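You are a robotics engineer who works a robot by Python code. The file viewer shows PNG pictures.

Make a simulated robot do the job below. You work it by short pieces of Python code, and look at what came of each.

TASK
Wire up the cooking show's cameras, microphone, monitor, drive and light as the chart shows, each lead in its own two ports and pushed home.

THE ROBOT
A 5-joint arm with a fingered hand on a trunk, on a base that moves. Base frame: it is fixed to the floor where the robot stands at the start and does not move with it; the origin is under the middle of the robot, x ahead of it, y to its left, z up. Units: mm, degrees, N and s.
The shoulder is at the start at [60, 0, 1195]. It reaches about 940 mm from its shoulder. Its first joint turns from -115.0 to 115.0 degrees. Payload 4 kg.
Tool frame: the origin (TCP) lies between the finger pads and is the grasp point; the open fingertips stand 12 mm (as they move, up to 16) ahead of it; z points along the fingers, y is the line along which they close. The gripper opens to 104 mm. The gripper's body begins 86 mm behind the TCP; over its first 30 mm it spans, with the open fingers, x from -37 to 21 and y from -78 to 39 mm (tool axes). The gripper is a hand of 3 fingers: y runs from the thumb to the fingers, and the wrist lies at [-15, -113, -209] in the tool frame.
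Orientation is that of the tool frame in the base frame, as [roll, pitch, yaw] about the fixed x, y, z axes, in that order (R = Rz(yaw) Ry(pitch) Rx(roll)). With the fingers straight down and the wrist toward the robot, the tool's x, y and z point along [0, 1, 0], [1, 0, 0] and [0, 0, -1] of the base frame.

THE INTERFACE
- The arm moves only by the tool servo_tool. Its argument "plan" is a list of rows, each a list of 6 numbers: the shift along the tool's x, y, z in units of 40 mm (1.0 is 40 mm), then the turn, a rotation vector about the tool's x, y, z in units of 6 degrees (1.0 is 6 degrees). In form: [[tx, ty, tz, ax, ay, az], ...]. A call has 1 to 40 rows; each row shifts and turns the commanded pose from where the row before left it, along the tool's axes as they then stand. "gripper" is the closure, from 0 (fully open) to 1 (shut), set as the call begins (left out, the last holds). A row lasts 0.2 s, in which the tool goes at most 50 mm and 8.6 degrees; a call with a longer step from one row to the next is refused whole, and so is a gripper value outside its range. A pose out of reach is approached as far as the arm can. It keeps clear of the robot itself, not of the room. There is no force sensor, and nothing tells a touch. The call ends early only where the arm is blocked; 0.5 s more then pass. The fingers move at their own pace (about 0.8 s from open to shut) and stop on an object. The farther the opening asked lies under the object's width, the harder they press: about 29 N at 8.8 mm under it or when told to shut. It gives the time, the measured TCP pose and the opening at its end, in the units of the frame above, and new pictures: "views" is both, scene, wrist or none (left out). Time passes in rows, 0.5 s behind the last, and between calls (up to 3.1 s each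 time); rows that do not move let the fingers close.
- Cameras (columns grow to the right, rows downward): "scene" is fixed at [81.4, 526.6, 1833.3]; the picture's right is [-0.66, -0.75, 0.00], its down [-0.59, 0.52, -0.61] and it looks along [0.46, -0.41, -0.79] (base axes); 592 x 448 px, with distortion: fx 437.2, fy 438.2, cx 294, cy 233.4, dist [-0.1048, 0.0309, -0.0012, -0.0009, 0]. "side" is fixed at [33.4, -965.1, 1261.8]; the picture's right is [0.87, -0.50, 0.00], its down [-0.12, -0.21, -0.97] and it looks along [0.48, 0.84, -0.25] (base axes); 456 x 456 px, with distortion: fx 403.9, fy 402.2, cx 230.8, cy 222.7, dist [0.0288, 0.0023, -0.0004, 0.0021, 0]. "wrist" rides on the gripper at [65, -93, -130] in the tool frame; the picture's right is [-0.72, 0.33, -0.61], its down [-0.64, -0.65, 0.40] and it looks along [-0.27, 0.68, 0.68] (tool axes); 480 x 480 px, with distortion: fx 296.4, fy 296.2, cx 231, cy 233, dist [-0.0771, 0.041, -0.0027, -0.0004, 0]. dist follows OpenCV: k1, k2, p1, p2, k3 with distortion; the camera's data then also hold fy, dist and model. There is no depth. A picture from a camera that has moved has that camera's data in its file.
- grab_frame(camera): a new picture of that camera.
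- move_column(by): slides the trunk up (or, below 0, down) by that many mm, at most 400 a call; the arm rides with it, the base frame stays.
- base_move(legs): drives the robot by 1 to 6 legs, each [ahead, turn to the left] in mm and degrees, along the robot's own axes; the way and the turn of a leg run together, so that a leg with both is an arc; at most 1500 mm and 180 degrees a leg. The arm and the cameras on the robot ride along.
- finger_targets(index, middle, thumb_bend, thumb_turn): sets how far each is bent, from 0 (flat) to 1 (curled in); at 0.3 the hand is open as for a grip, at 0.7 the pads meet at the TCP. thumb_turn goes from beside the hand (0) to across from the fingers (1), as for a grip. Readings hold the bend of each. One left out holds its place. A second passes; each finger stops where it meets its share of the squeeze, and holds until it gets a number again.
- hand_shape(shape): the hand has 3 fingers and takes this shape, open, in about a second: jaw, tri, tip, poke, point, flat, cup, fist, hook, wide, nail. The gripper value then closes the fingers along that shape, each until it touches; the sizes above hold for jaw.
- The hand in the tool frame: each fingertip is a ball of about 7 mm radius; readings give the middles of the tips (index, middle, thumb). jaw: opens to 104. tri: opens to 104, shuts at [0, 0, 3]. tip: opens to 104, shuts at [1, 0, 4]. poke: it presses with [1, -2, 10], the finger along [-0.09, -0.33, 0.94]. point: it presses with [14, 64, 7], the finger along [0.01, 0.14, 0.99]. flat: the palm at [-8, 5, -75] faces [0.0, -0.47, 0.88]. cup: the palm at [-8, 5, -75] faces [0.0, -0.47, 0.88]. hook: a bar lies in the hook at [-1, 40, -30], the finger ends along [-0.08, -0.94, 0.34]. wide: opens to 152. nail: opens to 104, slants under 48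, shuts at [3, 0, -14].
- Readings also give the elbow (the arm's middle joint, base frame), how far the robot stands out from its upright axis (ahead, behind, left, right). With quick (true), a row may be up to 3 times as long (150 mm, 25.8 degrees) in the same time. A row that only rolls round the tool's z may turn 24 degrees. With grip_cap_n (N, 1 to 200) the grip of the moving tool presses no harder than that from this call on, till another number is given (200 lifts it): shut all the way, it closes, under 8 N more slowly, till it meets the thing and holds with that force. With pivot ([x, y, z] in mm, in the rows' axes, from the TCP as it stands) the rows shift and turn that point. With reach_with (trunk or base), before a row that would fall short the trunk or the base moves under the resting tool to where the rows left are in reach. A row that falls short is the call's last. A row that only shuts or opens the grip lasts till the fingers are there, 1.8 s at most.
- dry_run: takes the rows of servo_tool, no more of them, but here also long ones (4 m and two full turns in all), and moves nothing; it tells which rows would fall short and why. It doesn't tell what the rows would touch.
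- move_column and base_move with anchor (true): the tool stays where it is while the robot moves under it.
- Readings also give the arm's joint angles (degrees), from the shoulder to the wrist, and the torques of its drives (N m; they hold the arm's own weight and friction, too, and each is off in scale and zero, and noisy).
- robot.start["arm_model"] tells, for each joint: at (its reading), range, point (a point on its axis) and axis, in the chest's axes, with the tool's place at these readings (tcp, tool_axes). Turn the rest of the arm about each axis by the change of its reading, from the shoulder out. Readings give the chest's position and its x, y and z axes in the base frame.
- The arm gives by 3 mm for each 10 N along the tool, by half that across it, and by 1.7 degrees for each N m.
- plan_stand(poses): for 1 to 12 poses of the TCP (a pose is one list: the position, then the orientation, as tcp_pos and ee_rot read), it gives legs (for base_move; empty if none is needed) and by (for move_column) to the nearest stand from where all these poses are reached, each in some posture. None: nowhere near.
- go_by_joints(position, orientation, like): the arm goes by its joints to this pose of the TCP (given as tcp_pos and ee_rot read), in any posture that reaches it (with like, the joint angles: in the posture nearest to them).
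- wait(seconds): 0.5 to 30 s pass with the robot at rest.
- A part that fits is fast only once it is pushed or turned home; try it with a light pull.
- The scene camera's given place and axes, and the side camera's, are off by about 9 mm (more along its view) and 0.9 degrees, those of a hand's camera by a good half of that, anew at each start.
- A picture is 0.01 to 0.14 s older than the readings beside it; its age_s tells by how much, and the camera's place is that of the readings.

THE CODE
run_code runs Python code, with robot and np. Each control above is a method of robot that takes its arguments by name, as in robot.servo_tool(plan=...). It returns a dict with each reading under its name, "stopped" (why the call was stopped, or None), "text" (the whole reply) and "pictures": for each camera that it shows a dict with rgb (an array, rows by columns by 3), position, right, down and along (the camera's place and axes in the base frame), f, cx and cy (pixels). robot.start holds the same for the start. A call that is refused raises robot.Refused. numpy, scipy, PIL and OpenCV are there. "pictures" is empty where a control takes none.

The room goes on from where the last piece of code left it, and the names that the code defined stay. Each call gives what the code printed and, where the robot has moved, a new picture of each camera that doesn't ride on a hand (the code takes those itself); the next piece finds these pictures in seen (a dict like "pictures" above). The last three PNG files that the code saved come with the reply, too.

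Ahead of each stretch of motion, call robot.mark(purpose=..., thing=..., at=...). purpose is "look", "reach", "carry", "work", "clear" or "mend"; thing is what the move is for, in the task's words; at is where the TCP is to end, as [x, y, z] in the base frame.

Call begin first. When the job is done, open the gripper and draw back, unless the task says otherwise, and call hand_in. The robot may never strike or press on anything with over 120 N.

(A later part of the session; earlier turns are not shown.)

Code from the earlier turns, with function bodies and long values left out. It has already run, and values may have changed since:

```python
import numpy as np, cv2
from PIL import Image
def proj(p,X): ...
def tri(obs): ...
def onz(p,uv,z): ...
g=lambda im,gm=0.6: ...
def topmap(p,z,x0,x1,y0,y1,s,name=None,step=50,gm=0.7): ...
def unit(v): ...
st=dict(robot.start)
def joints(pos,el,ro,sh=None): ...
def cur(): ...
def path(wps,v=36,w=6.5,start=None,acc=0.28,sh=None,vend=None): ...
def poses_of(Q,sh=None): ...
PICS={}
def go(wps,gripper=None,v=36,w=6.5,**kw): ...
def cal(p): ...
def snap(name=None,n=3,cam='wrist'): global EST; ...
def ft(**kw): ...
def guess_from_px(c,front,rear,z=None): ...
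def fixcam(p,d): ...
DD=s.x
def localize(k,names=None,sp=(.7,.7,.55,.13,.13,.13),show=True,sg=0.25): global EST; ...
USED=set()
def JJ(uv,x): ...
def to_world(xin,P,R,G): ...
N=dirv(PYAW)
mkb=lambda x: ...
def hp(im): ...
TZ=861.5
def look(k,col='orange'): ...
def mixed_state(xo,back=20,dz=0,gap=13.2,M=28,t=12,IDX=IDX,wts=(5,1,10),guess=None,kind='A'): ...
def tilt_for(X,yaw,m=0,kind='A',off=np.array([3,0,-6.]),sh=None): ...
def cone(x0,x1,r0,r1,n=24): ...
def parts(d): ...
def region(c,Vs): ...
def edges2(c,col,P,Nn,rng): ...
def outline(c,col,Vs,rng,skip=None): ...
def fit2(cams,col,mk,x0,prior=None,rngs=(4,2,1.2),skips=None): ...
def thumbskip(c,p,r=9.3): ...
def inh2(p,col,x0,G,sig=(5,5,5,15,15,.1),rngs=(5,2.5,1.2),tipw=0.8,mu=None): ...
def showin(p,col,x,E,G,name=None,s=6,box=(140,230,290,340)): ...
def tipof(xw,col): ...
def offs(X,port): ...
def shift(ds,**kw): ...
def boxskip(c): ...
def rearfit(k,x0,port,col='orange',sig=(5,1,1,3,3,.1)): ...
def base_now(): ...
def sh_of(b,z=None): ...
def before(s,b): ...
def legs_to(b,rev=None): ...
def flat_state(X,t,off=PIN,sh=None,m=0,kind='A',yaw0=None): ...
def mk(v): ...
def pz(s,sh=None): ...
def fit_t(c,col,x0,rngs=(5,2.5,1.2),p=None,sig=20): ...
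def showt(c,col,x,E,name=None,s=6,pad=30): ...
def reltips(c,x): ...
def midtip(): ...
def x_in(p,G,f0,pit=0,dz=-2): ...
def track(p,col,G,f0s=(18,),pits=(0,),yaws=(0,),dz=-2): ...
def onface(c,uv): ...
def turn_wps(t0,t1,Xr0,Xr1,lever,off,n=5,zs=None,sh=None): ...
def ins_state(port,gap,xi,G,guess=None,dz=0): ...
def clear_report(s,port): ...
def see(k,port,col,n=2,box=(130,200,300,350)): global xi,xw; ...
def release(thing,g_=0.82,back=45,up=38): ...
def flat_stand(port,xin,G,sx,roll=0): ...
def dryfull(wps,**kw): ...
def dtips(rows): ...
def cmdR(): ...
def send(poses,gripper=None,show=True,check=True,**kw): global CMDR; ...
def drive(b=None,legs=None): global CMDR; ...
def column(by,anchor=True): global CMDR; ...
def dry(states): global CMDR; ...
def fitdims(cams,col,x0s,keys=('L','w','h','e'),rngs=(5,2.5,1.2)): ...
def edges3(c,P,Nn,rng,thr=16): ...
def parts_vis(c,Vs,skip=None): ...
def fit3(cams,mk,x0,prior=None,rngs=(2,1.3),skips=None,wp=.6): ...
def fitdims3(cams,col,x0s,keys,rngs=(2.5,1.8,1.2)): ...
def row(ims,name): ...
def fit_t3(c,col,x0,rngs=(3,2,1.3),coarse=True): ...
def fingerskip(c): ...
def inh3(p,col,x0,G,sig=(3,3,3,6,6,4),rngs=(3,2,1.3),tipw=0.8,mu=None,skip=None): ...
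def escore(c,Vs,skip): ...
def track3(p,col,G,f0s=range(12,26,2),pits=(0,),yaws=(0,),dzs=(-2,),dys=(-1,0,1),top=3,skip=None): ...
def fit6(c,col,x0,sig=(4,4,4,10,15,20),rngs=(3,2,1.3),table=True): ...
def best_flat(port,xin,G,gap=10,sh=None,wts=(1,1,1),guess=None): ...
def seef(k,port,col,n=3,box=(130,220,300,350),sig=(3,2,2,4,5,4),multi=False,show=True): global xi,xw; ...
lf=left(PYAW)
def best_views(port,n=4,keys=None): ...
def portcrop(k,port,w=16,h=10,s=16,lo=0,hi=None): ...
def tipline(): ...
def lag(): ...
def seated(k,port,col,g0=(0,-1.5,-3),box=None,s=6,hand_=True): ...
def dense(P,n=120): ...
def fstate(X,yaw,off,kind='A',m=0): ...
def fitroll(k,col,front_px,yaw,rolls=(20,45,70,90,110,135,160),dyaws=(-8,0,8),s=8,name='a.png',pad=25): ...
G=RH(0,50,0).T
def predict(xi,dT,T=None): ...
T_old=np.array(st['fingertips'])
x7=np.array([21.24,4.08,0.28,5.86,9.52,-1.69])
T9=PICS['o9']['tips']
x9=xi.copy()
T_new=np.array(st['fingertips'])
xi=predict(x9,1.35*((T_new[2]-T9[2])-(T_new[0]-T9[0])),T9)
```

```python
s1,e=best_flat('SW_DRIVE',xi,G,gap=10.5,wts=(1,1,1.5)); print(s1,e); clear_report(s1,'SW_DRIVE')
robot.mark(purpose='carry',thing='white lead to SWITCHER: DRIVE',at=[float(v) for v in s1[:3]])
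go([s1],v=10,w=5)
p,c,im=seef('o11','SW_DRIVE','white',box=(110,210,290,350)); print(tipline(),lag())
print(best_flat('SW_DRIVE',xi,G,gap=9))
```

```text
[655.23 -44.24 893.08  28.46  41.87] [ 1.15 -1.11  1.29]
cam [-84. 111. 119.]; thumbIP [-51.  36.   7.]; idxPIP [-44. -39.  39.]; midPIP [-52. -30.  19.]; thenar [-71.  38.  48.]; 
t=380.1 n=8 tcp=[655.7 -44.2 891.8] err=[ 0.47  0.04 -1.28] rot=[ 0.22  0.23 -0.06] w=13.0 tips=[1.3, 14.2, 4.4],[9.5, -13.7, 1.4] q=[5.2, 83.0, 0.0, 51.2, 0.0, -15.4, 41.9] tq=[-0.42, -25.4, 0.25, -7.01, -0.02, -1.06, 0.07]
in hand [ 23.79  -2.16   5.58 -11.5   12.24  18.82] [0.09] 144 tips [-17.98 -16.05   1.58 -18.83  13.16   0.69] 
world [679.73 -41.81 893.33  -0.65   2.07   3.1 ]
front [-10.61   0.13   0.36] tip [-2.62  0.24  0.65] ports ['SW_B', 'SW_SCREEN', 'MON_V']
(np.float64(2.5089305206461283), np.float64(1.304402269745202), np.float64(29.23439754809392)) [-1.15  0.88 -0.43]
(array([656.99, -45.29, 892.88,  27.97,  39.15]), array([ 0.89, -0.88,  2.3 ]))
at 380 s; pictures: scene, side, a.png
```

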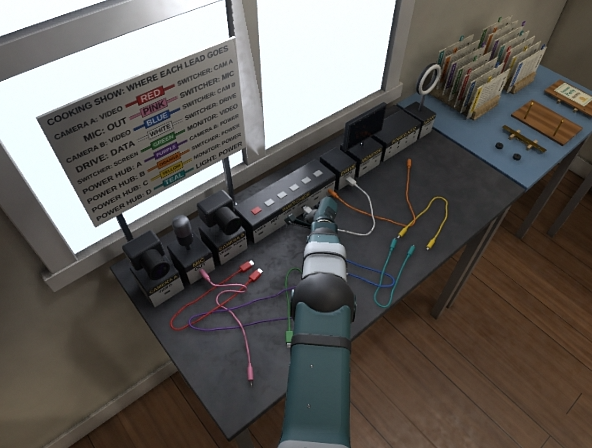

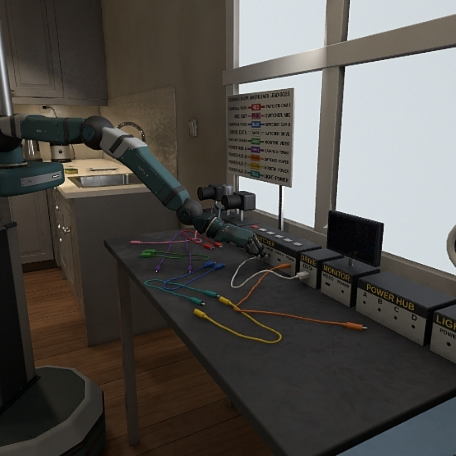

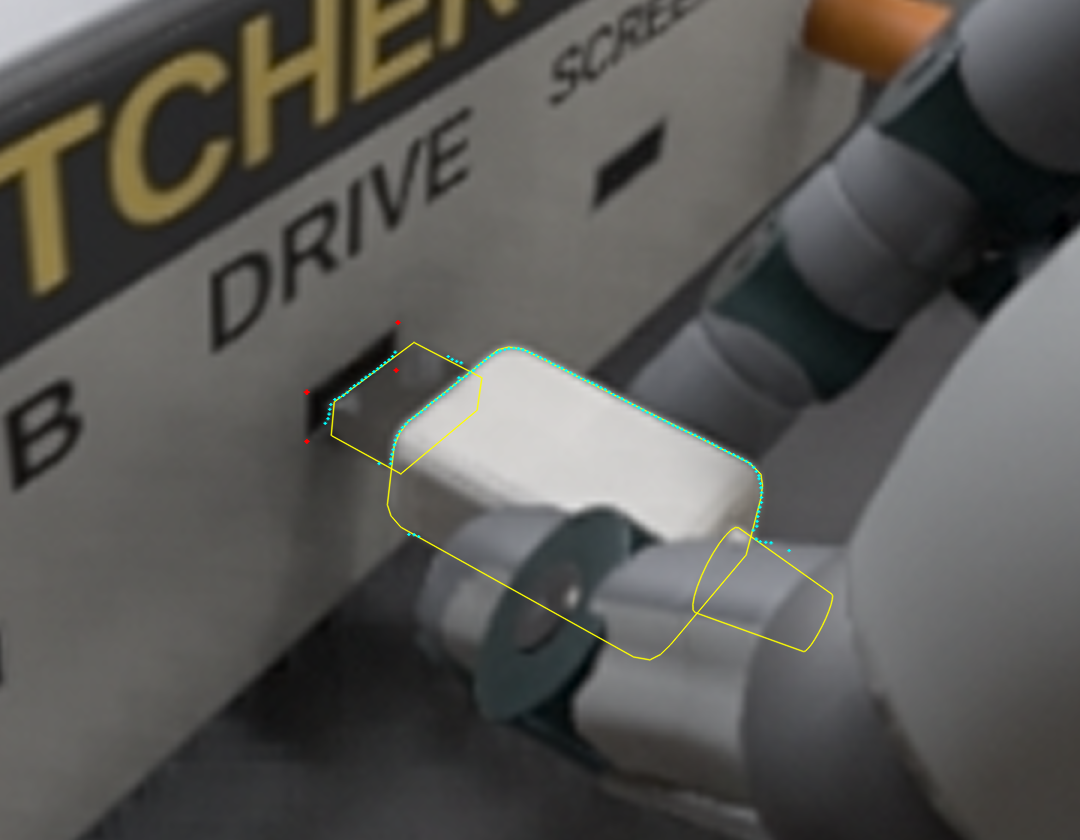

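```python
robot.mark(purpose='work',thing='white lead into SWITCHER: DRIVE',at=[float(v) for v in cur()[:3]+N*10.6])
d=-lf*.2+[0,0,-.3]
shift([N*1.5+d,N*4+d,N*6.5+d,N*9+d])
p=snap('o12',2); localize('o12',show=False); print(tipline(),lag()); Image.fromarray(seated('o12','SW_DRIVE','white',g0=(-3,-4.5,-6,-7.5),s=9)).save('a.png')
```

```text
t=381.4 n=4 tcp=[661.5 -44.1 891.5] err=[-2.81  0.5  -0.95] rot=[ 0.16  0.   -0.36] w=13.0 tips=[0.8, 12.1, 3.5],[8.5, -14.4, 1.6] q=[4.8, 84.4, 0.0, 48.3, 0.0, -13.8, 42.1] tq=[-3.65, -27.31, 0.24, -8.64, -0.03, -1.75, 0.29]
(np.float64(1.662204914942487), np.float64(-0.08245820453395944), np.float64(27.66134486969135)) [ 2.01 -0.1   0.07]
o12 SW_DRIVE gap,lat,z,yaw,pitch,roll [-5.74  0.24 -0.08 -0.08  2.25  0.68] sd 0.12 [0.1] 116
at 381 s; pictures: scene, side, a.png
```

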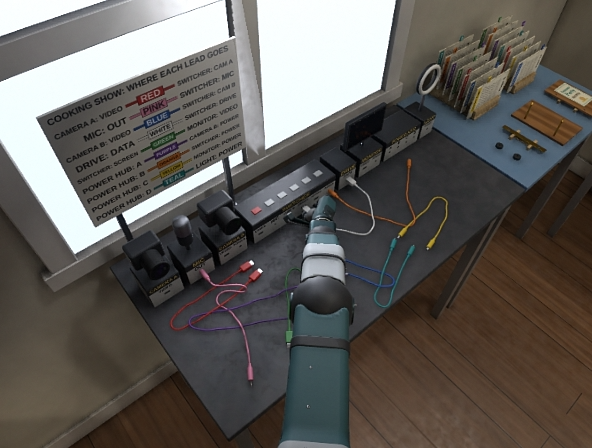

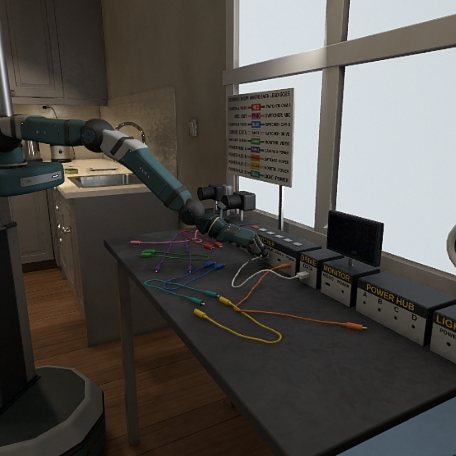

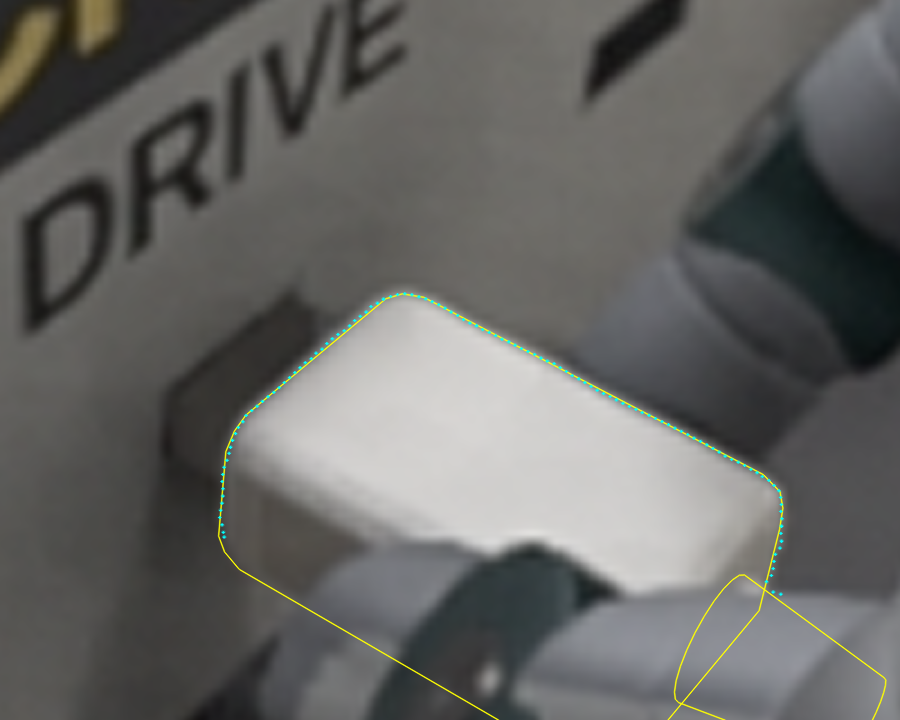

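```python
shift([N*3,N*6,N*9,N*12])
p=snap('o13',2); localize('o13',show=False); print(tipline(),lag()); Image.fromarray(seated('o13','SW_DRIVE','white',g0=(0,-1.5,-3,-4.5,-6),s=9)).save('a.png')
def tipsoff(k,port): c=cal(PICS[k]); return np.array([offs(c['P']+c['R']@t_,port) for t_ in c['tips'][[0,2]]]).round(1).tolist()
print(tipsoff('o12','SW_DRIVE'),tipsoff('o13','SW_DRIVE'))
```

```text
t=382.4 n=4 tcp=[672.6 -43.8 891.6] err=[-0.96  0.95 -0.65] rot=[-0.07  0.03 -0.21] w=7.0 tips=[0.4, 8.5, 3.2],[8.1, -11.9, 1.9] q=[4.4, 86.4, 0.0, 43.6, 0.0, -11.0, 42.2] tq=[-2.86, -26.81, 0.27, -8.8, 0.01, -1.54, 0.22]
(np.float64(-1.737638227346175), np.float64(2.3148907959494256), np.float64(21.843534512527956)) [2.47 0.81 0.51]
o13 SW_DRIVE gap,lat,z,yaw,pitch,roll [ 0.12  0.29 -0.11  0.56 -0.22  1.03] sd 0.13 [0.09] 80
[[-23.4, -14.4, -0.2], [-24.2, 13.2, -0.3]] [[-13.1, -11.5, -0.9], [-12.5, 10.3, -0.0]]
at 382 s; pictures: scene, side, a.png
```

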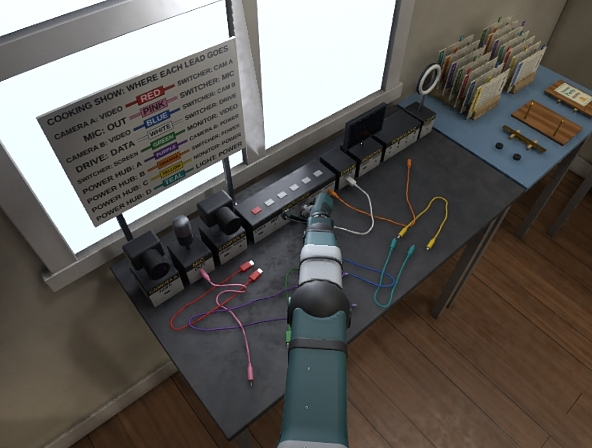

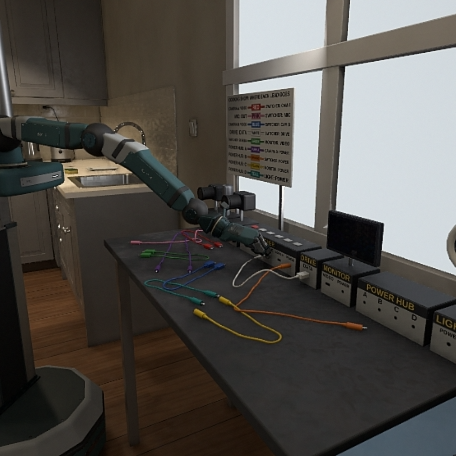

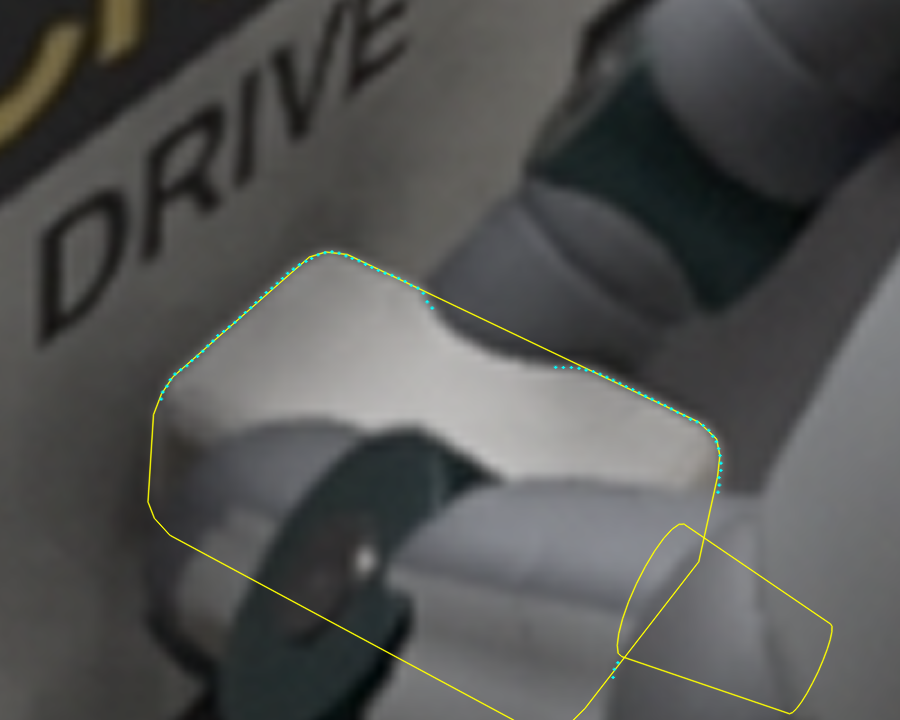

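```python
robot.mark(purpose='work',thing='white lead at SWITCHER: DRIVE: light pull check',at=[float(v) for v in cur()[:3]-N*3])
shift([-N*3.5,-N*7])
p=snap('o14',2); localize('o14',show=False); print(lag(),tipsoff('o14','SW_DRIVE')); Image.fromarray(seated('o14','SW_DRIVE','white',g0=(0,-1.5,-3,-4.5),s=7)).save('a.png')
ps=fixcam(snap('d12',3,'scene'),DD); PICS['d12']=ps
topmap(ps,TZ+6,330,720,-250,480,2.4,'b.png')
```

```text
t=383.2 n=2 tcp=[669.4 -44.4 892.9] err=[3.37 0.63 0.54] rot=[-0.2   0.01  0.34] w=7.4 tips=[1.7, 9.8, 2.8],[10.0, -10.2, 0.8] q=[4.6, 85.6, 0.0, 45.4, 0.0, -12.2, 42.0] tq=[2.4, -25.34, 0.16, -6.67, -0.01, -0.9, 0.0]
[-1.45  0.85 -0.38] [[-14.9, -12.0, 0.8], [-14.1, 9.7, 2.6]]
o14 SW_DRIVE gap,lat,z,yaw,pitch,roll [-0.02  0.2   0.04  0.31  0.24  1.43] sd 0.14 [0.08] 71
at 383 s; pictures: scene, side, a.png, b.png
```

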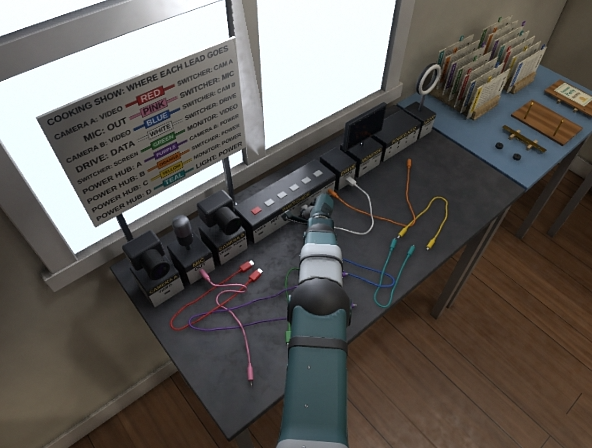

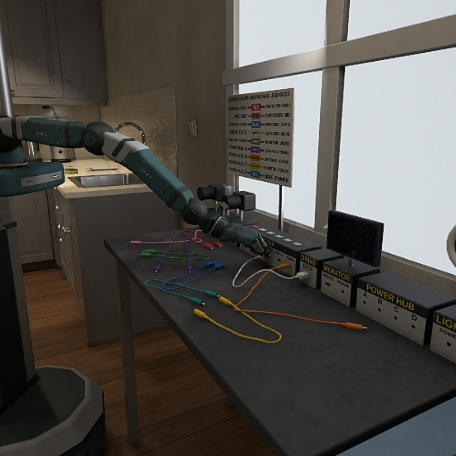

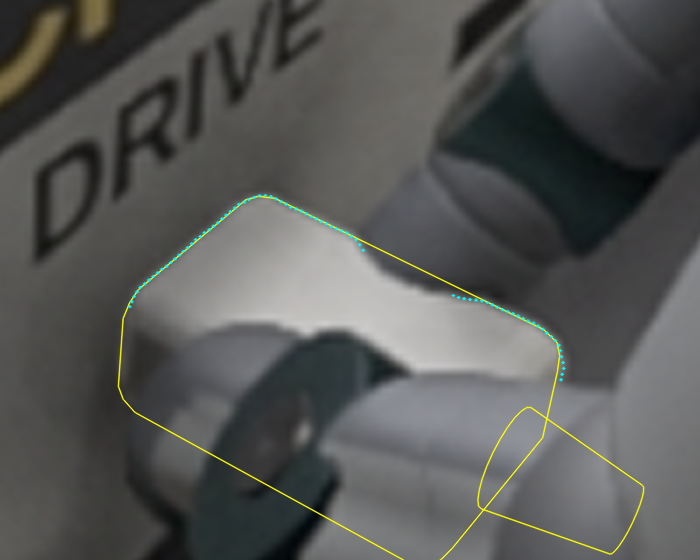

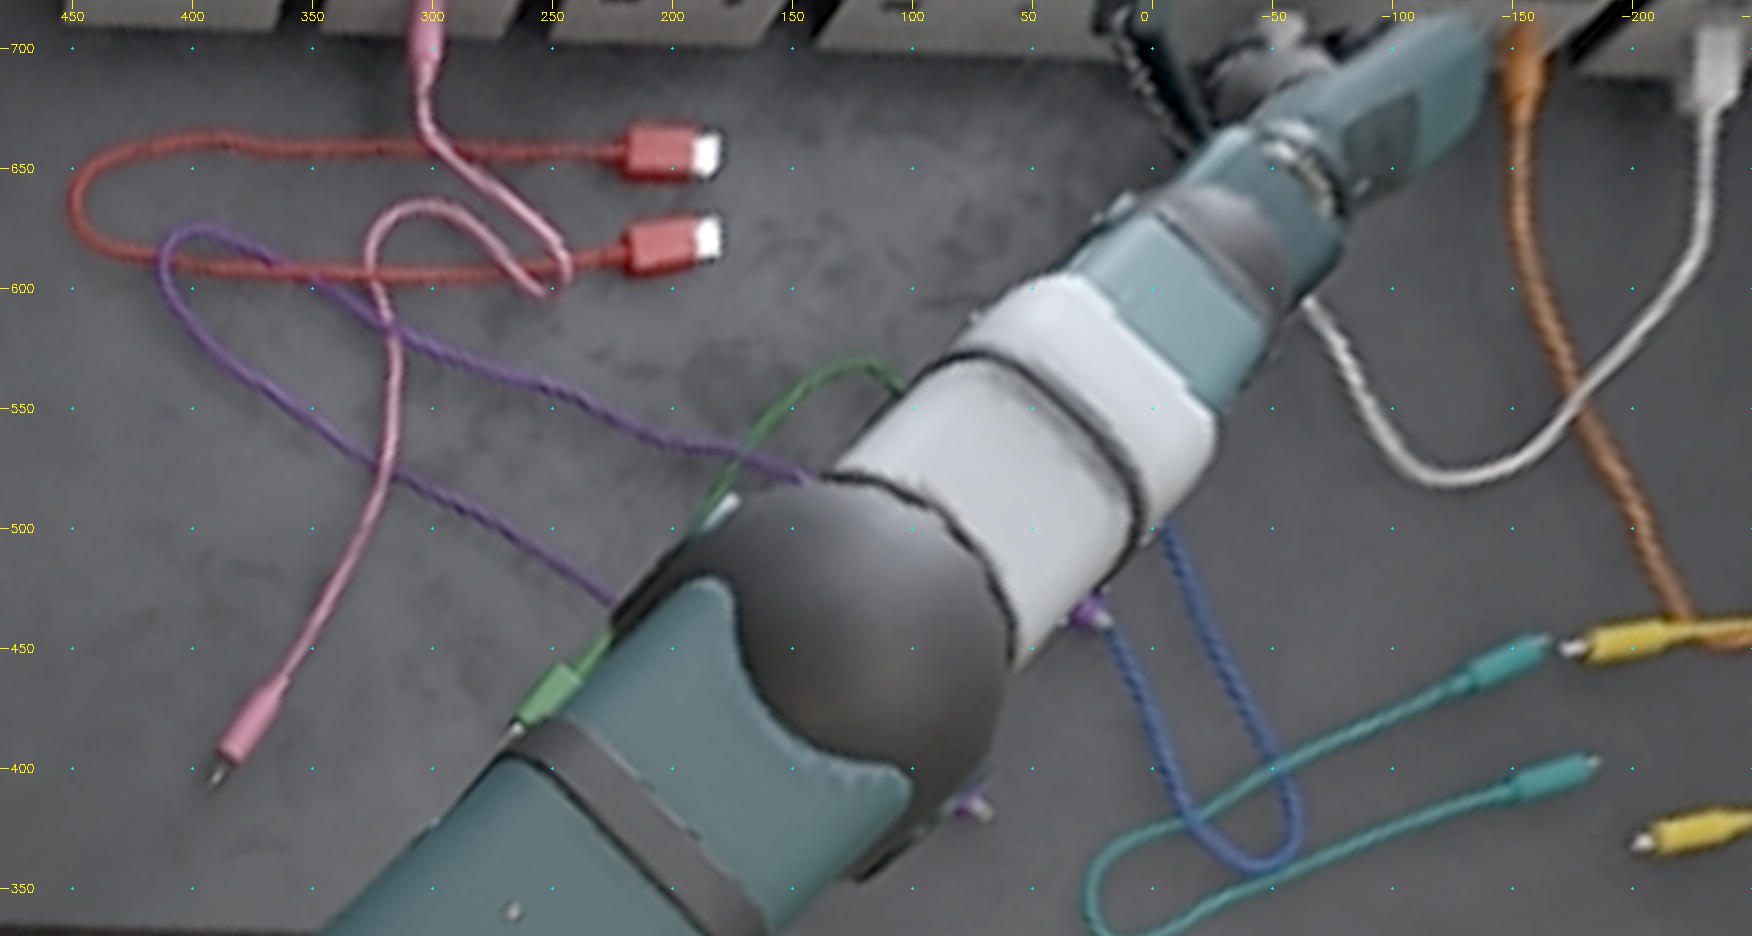

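```python
USED.add('SW_DRIVE')
def views_of(X,n=5,keys=None):
    out=[]
    for k,p in PICS.items():
        if keys and k not in keys: continue
        try:
            if p['rgb'].shape[:2]!=(480,480): continue
            c=cal(p); d=np.array(X)-c['position']; uv=np.ravel(proj(c,np.array(X,float)))
            hidden=(uv[0]>245 and uv[1]>150)
            if unit(d)@c['along']>.6 and 15<uv[0]<465 and 15<uv[1]<465 and not hidden: out.append((round(np.linalg.norm(d)/max(-unit(d)[2],.05)**.5),k))
        except Exception as e: pass
    return sorted(out)[:n]
late=[k for k in PICS if k[0] in 'kmo']
for X in ([600,380,TZ],[595,300,TZ],[520,150,TZ],[385,-45,TZ],[445,-235,TZ]): print(X,views_of(X,6,late),views_of(X,4))
```

```text
[600, 380, 861.5] [(241, 'k11'), (269, 'm0'), (420, 'k10'), (429, 'm1'), (460, 'k6'), (462, 'k5')] [(241, 'k11'), (269, 'm0'), (420, 'k10'), (429, 'm1')]
[595, 300, 861.5] [(403, 'k10'), (448, 'k6'), (453, 'k5'), (467, 'm1'), (539, 'm2'), (548, 'k1')] [(403, 'k10'), (448, 'k6'), (453, 'k5'), (467, 'm1')]
[520, 150, 861.5] [(264, 'm0'), (309, 'k11')] [(264, 'm0'), (309, 'k11')]
[385, -45, 861.5] [] [(284, 'a10'), (286, 'a7'), (287, 'a6'), (287, 'a9')]
[445, -235, 861.5] [] [(139, 'j2'), (140, 'j3'), (168, 'j1'), (168, 'j4')]
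at 383 s; pictures: none, as the robot has not moved
```

```python
a=topmap(cal(PICS['m0']),TZ+4,400,690,80,460,2.6); b=topmap(cal(PICS['m1']),TZ+4,400,690,80,460,2.6)
Image.fromarray(np.hstack([a,b])).save('a.png')
a=topmap(cal(PICS['a10']),TZ+4,320,520,-200,60,3.6); b=topmap(PICS['d12'],TZ+4,320,520,-200,60,3.6)
Image.fromarray(np.hstack([a,b])).save('b.png')
a=topmap(PICS['d11'],TZ+4,400,690,80,460,4.5); Image.fromarray(a).save('c.png')
```

```text
at 383 s; pictures: a.png, b.png, c.png
```

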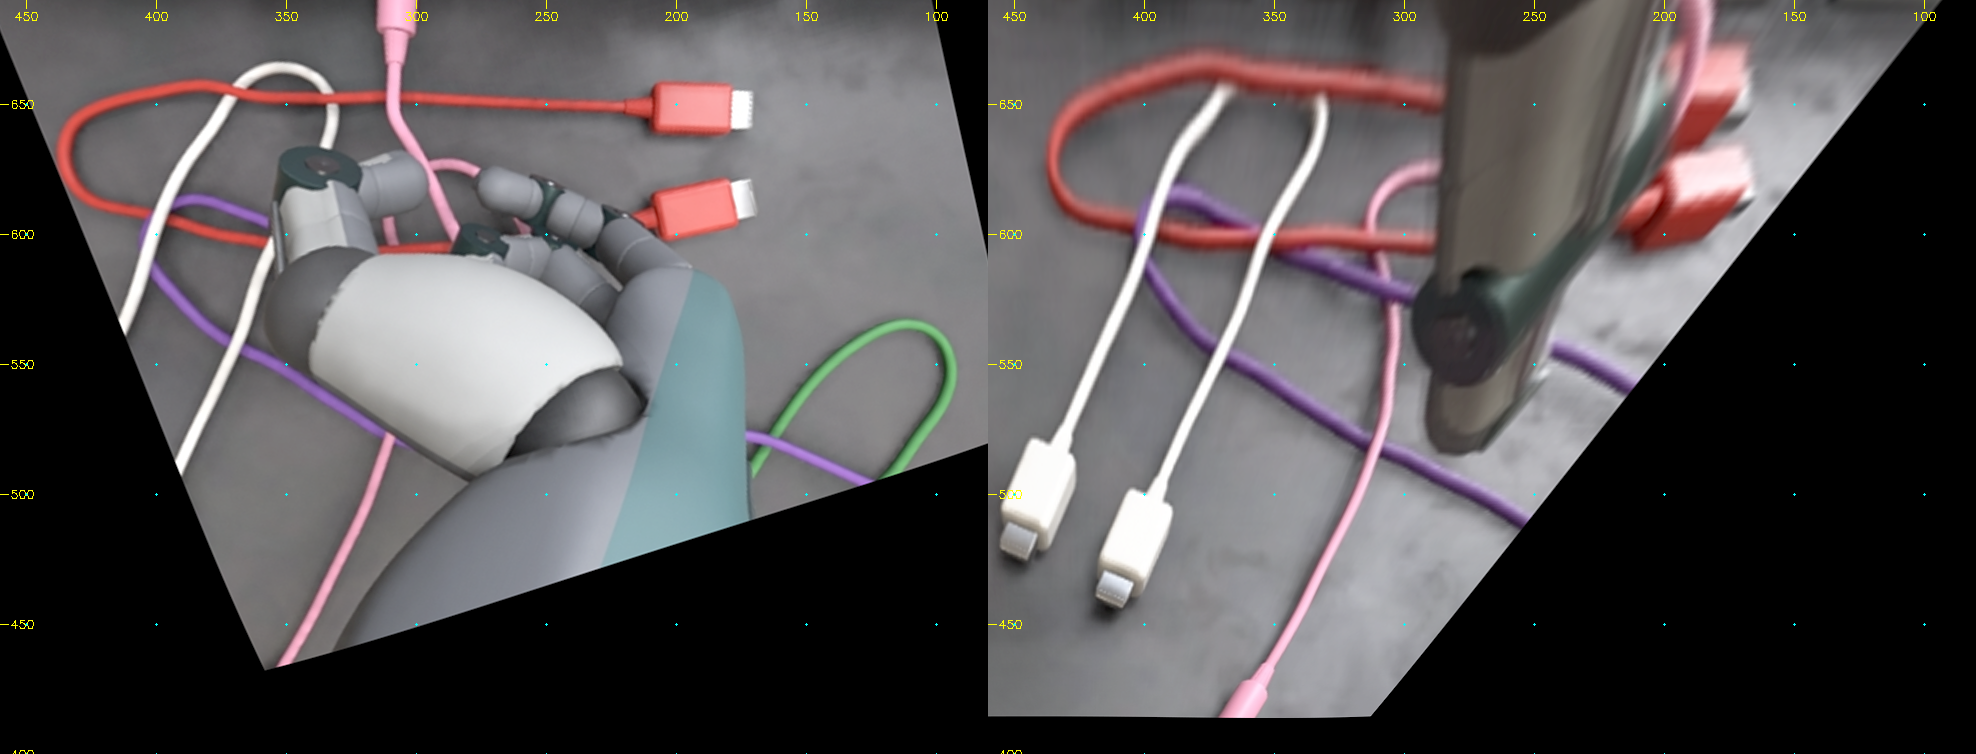

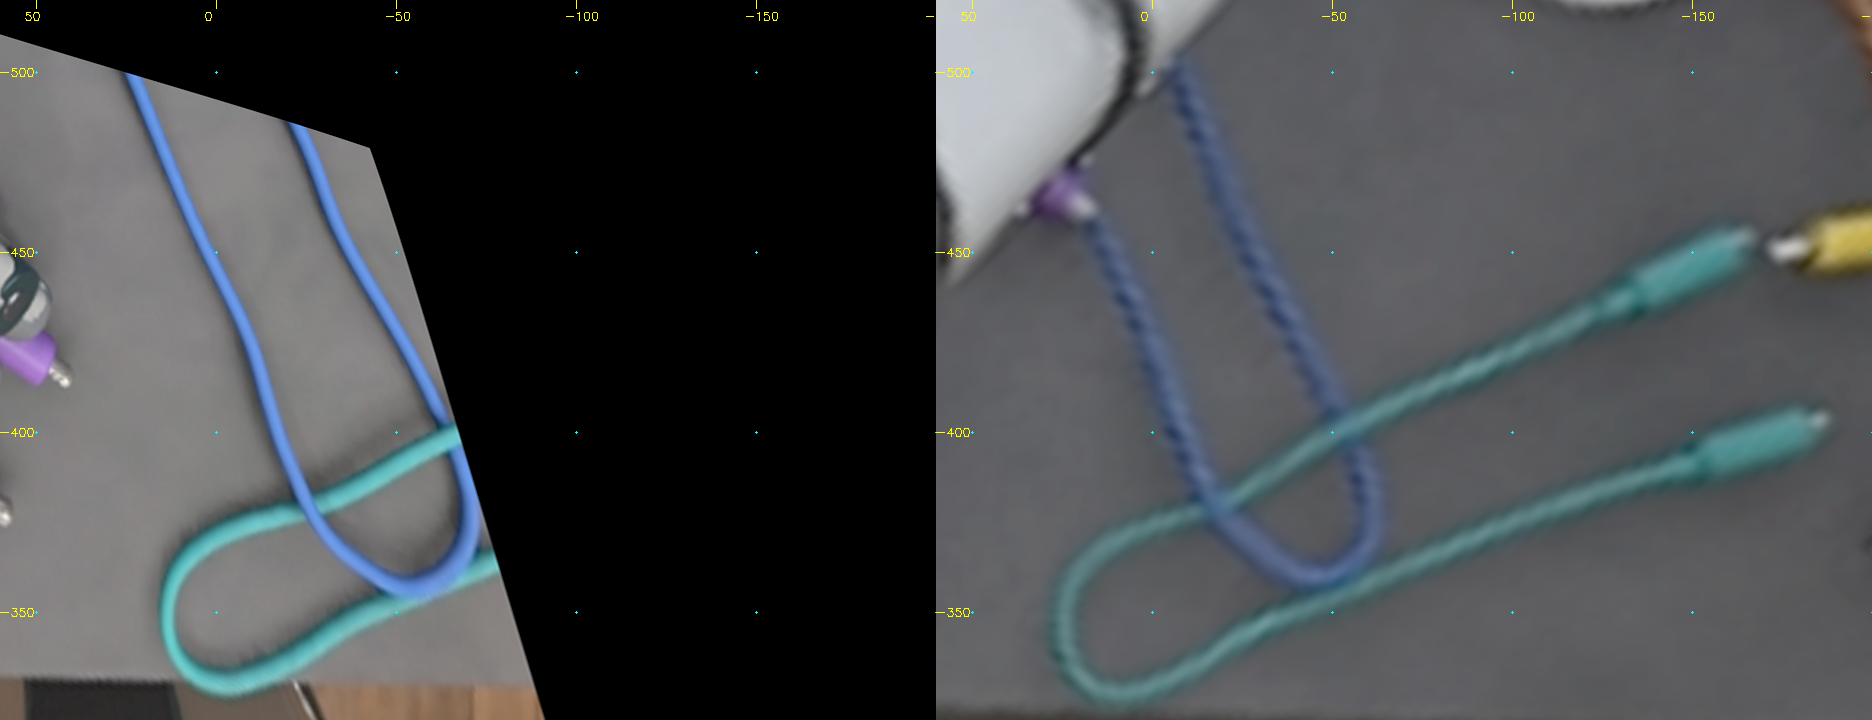

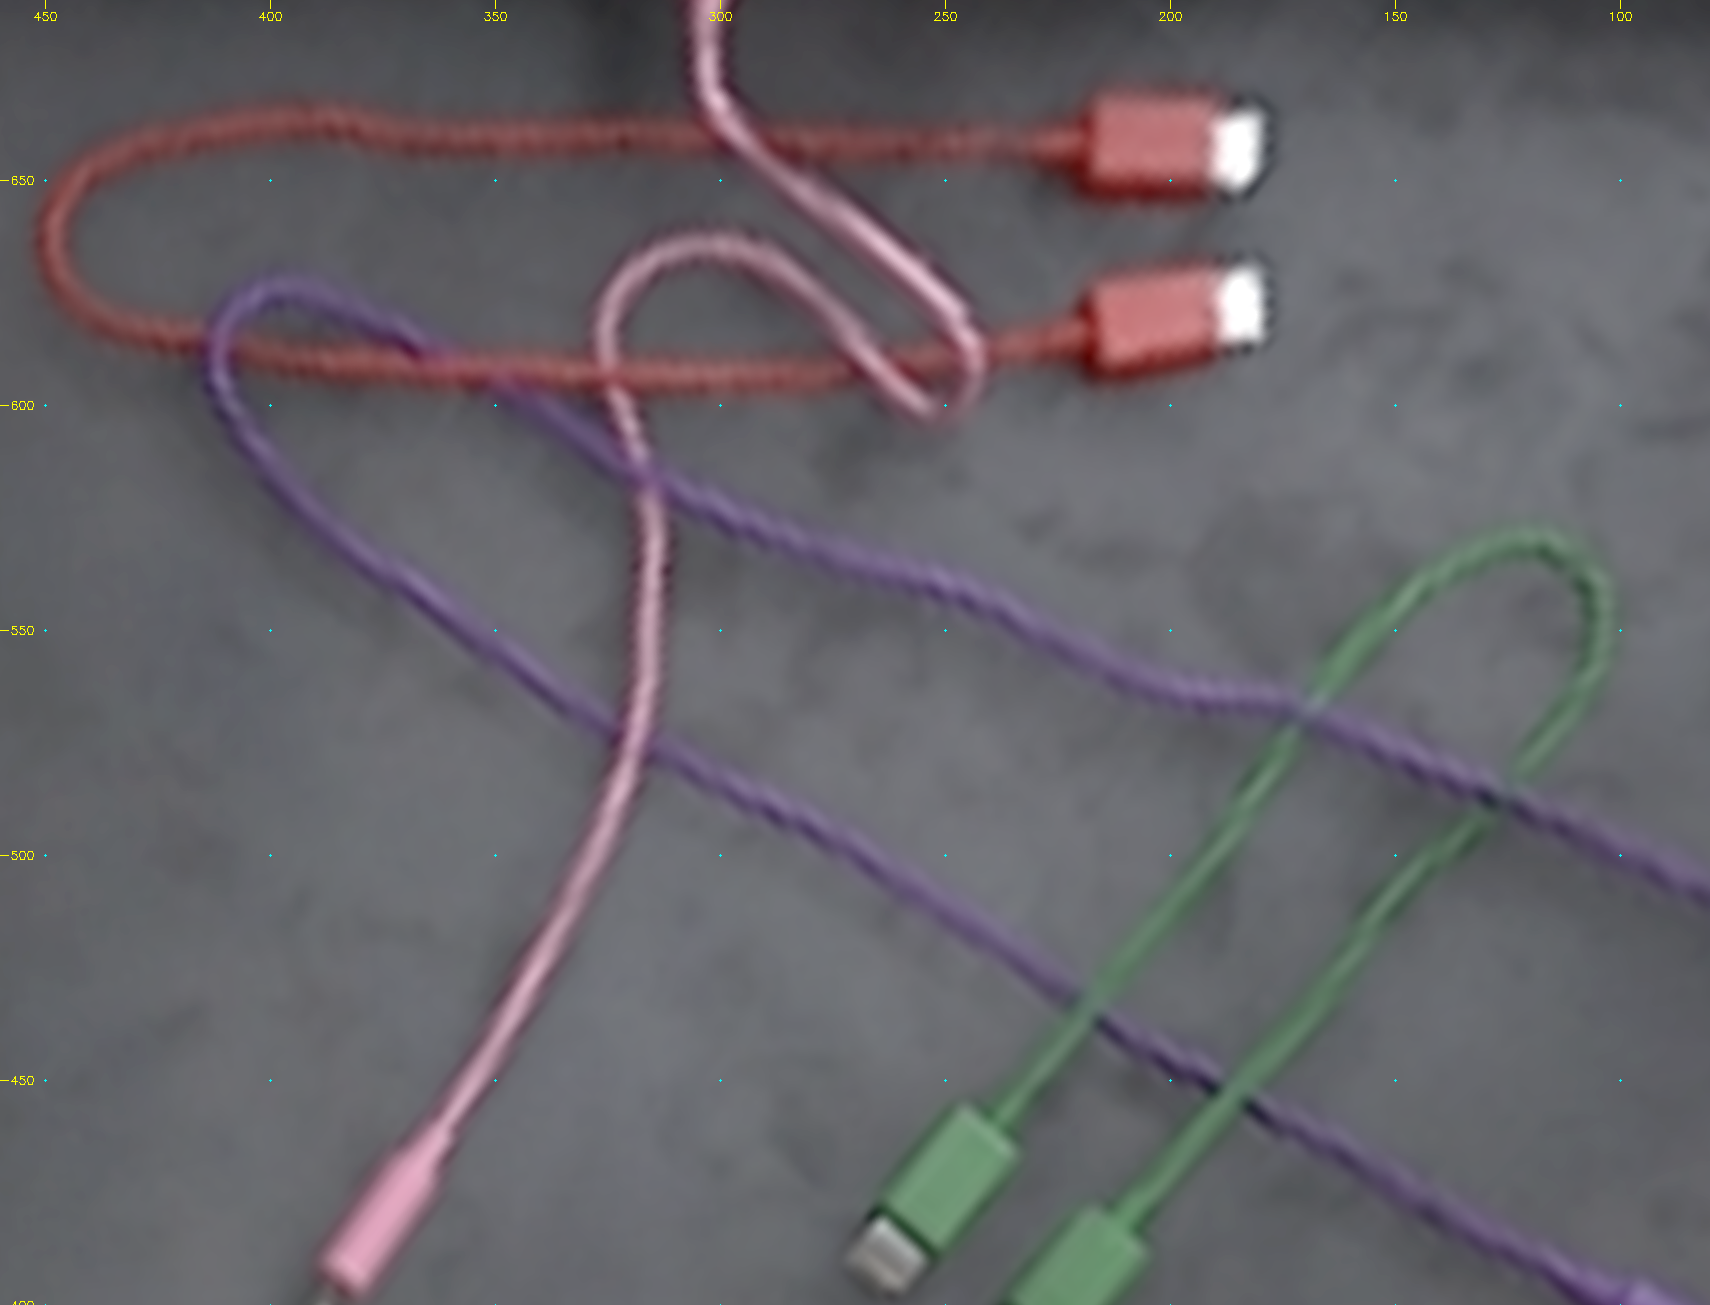

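```python
xin0=np.array([20.5,4,-2.5,5,0,-1.5])
for port in ('CAMA','SW_A','CAMB_V','SW_B','SW_SCREEN','MON_V'):
    print(port,[ (sx,)+tuple(np.round(flat_stand(port,xin0,G,sx)[:2]).tolist()) for sx in (70,130,200,260)])
im=topmap(PICS['d12'],0,-200,1000,300,1400,.8,None,step=100); im2=topmap(seen['side'],0,-200,1000,300,1600,.7,None,step=100)
Image.fromarray(im).save('a.png'); Image.fromarray(im2).save('b.png')
```

```text
CAMA [(70, 1074.0, 712.0), (130, 1002.0, 618.0), (200, 917.0, 508.0), (260, 845.0, 414.0)]
SW_A [(70, 774.0, 700.0), (130, 702.0, 606.0), (200, 617.0, 496.0), (260, 545.0, 402.0)]
CAMB_V [(70, 888.0, 705.0), (130, 816.0, 611.0), (200, 731.0, 501.0), (260, 659.0, 407.0)]
SW_B [(70, 671.0, 697.0), (130, 599.0, 603.0), (200, 514.0, 493.0), (260, 442.0, 399.0)]
SW_SCREEN [(70, 569.0, 693.0), (130, 496.0, 599.0), (200, 412.0, 489.0), (260, 339.0, 395.0)]
MON_V [(70, 363.0, 686.0), (130, 291.0, 592.0), (200, 206.0, 482.0), (260, 134.0, 388.0)]
at 383 s; pictures: a.png, b.png
```

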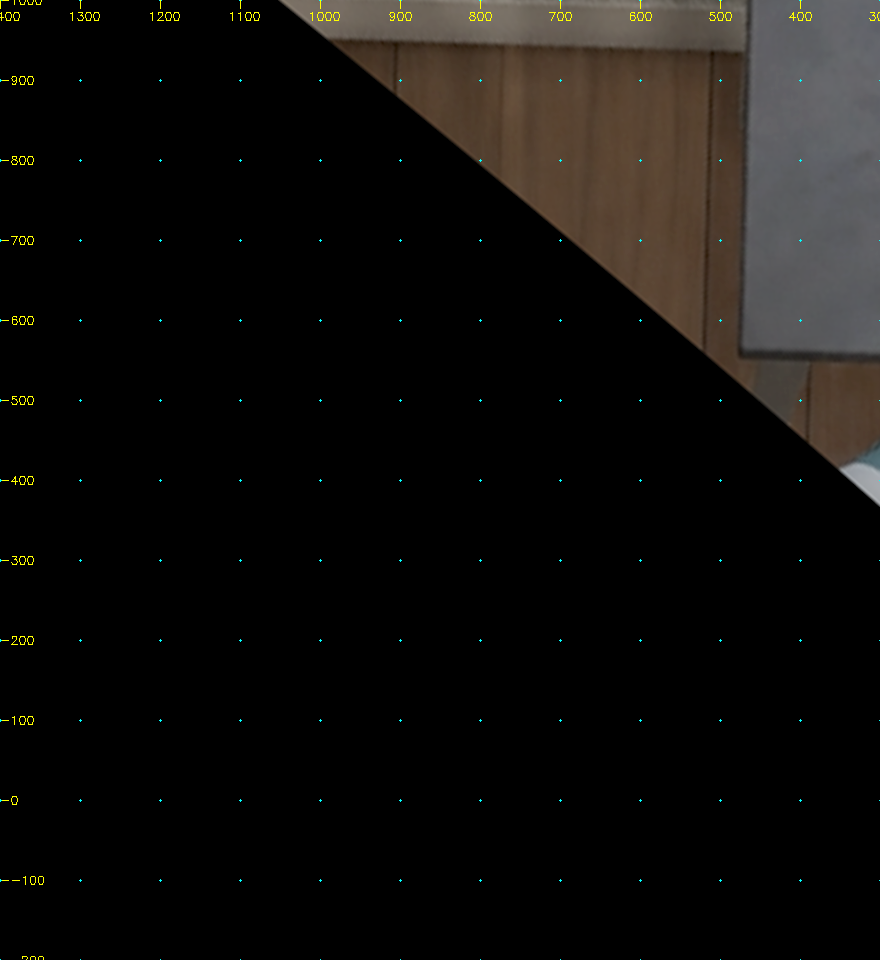

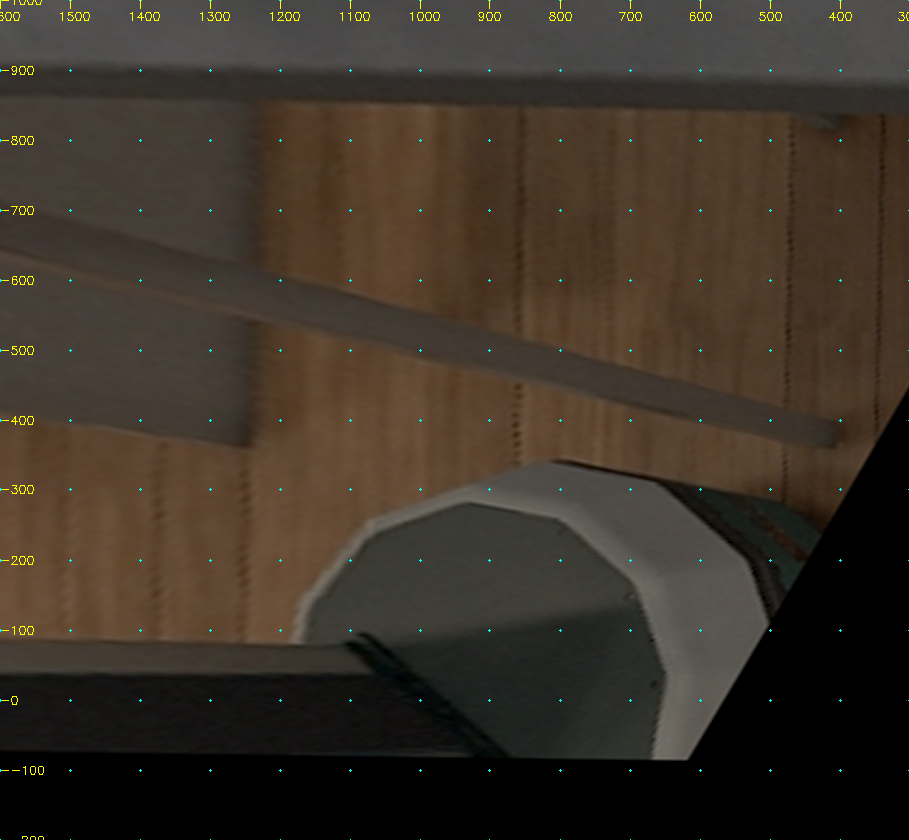

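```python
b=[201,896,-50.]; shb=sh_of(b); print(shb,legs_to(b))
THo=np.array([.7,-31,2.9])
sw0,y=flat_state(np.array([620,215,TZ+7.]),20,off=THo,sh=shb); print(sw0,y,joints(sw0[:3],sw0[3],sw0[4],shb))
hov=sw0+np.r_[-25,0,75,0,0]; s1=before(hov,b); print(s1,joints(s1[:3],s1[3],s1[4]))
w=release('white lead (SWITCHER end)',g_=0.68,back=45,up=45)
go(w+[s1])
robot.mark(purpose='reach',thing='red lead, nearer plug',at=[float(v) for v in sw0[:3]])
drive(b)
p=snap('p1'); localize('p1'); Image.fromarray(g(p['rgb'].astype(float),.8)).resize((1000,1000),Image.LANCZOS).save('a.png')
```

```text
[ 239.57  850.04 1236.09  -50.  ] [[0.0, -77.76486080769709], [-378.28016292403544, 0.0], [0.0, 68.8278974594657]]
[619.97 183.96 870.99  48.64  31.16] 2.9817886329390415 [ 12.6   77.62  54.47   6.54  31.16 651.21]
[518.4  -77.6  945.99  48.64  31.16] [ 14.29  65.48  65.75   7.41  31.16 623.38]
t=387.2 n=10 tcp=[518.3 -78.3 946.8] err=[-0.1  -0.7   0.81] rot=[ 0.09  0.02 -0.04] w=33.9 tips=[-0.5, 23.9, 3.7],[0.3, -25.8, 2.5] q=[14.2, 65.6, 0.0, 65.3, 0.0, 7.8, 31.3] tq=[0.01, -24.57, 0.37, -6.86, 0.0, -0.83, 0.03]
base 395.7 [187.8  890.   -49.04] shoulder [ 227.13  844.69 1236.69  -49.04] tcp [595.2, 182.9, 946.5]
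loc p1 [-0.18 -1.4  -0.6   0.02  0.06 -0.04] ['CAMB_V', 'CAMB_P', 'SW_A', 'SW_MIC', 'SW_B', 'SW_SCREEN'] max px 0.35
at 396 s; pictures: scene, side, a.png
```

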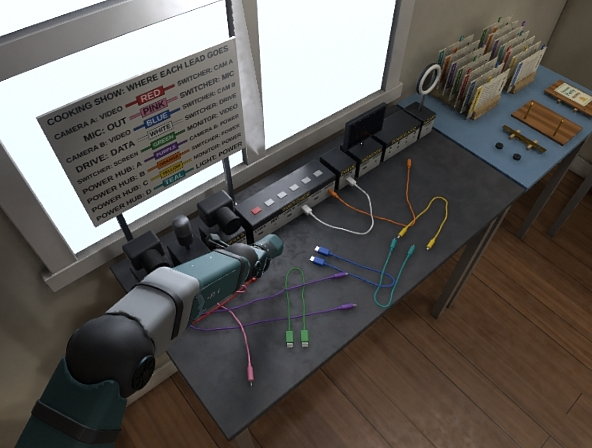

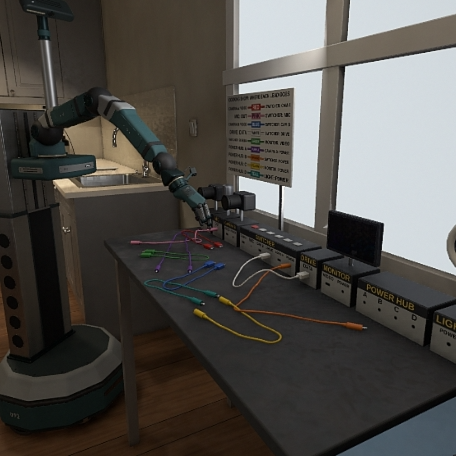

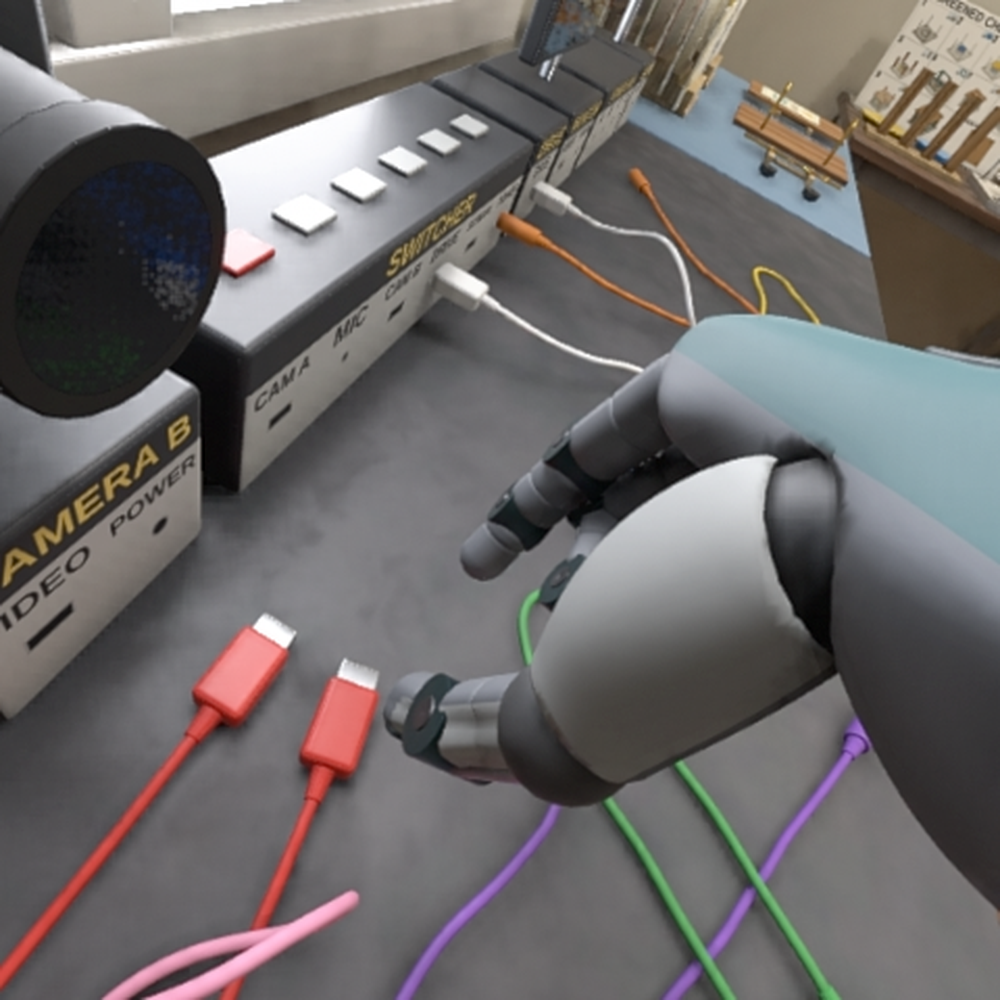

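```python
c=cal(PICS['p1']); k_=1000/480
xs={}
for nm,f_,r_ in (('R1',(357,688),(325,770)),('R2',(268,643),(212,715))):
    x,E,res,sd=fit_t3(c,'red',guess_from_px(c,np.array(f_)/k_,np.array(r_)/k_,TZ+9)); xs[nm]=x; print(nm,x,res)
# refine the scene camera with the fitted plugs
cs=PICS['d11']
print('scene sees R1 at',onz(cs,proj(cs,np.array([619.5,190,TZ+6])),TZ+6))
off_s=np.array([-7,-10.5,0.]); cs2=dict(cs); cs2['position']=cs['position']+off_s
for a_,b_ in (((597,247),(355,898)),((612,243),(300,940)),((640,270),(180,985)),((610,265),(270,933)),((633,300),(130,985))):
    print(tri([(cs2,proj(cs,np.array([*a_,TZ+6.]))),(c,np.array(b_)/k_)]))
```

```text
R1 [613.36 179.38 867.35 -80.19   0.     0.  ] [0.12]
R2 [648.2  180.4  867.35 -91.72   0.     0.  ] [0.3]
scene sees R1 at [619.5 190.  867.5]
(array([582.95, 239.13, 880.46]), [np.float64(1.138081070610456), np.float64(1.1380810706104127)])
(array([590.42, 247.52, 897.37]), [np.float64(6.409229873203728), np.float64(6.409229873203725)])
(array([611.68, 270.11, 905.  ]), [np.float64(0.66137192810069), np.float64(0.6613719281007139)])
(array([599.32, 254.89, 873.53]), [np.float64(1.3076527666771716), np.float64(1.3076527666771491)])
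(array([627.88, 281.8 , 858.19]), [np.float64(6.4507943693602), np.float64(6.450794369359933)])
at 396 s; pictures: none, as the robot has not moved
```

```python
THo=np.array(st['fingertips'][2])+[0,-4,0]
S=lambda x,y,z,t=16: flat_state(np.array([x,y,TZ+z]),t,off=THo)[0]
W1=[S(622,214,35),S(624,213.5,16),S(623,213.5,7.8)]; W2=[S(605,214,7.8),S(580,216,7.8),S(558,218,7.8)]
print([joints(w[:3],w[3],w[4]).round(0) for w in (W1[-1],W2[-1])])
robot.mark(purpose='reach',thing='red lead, nearer plug: swing it to face the ports',at=[float(v) for v in W2[-1][:3]])
Q=np.vstack([path(W1,v=22),path(W2,v=11,start=W1[-1])]); print(len(Q))
send(poses_of(Q),gripper=0.6)
p=snap('p2',2); localize('p2'); Image.fromarray(g(p['rgb'][130:480,20:370].astype(float),.8)).resize((1050,1050),Image.LANCZOS).save('a.png')
```

```text
[array([ 12.,  80.,  49.,  11.,  25., 662.]), array([ 16.,  73.,  64.,   3.,  25., 627.])]
18
t=399.6 n=18 tcp=[559.2 189.8 871.7] err=[-0.16  1.58  0.08] rot=[-0.1   0.09  0.07] w=41.5 tips=[-0.3, 27.7, 4.0],[-0.3, -29.8, 3.2] q=[16.3, 72.1, 0.0, 65.3, 0.0, 2.7, 25.3] tq=[0.04, -24.08, 0.14, -6.32, 0.02, -0.61, 0.04]
loc p2 [ 0.5  -1.79 -0.22 -0.05  0.04  0.02] ['CAMB_P', 'SW_A', 'SW_MIC', 'SW_B', 'SW_SCREEN'] max px 0.51
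at 400 s; pictures: scene, side, a.png
```

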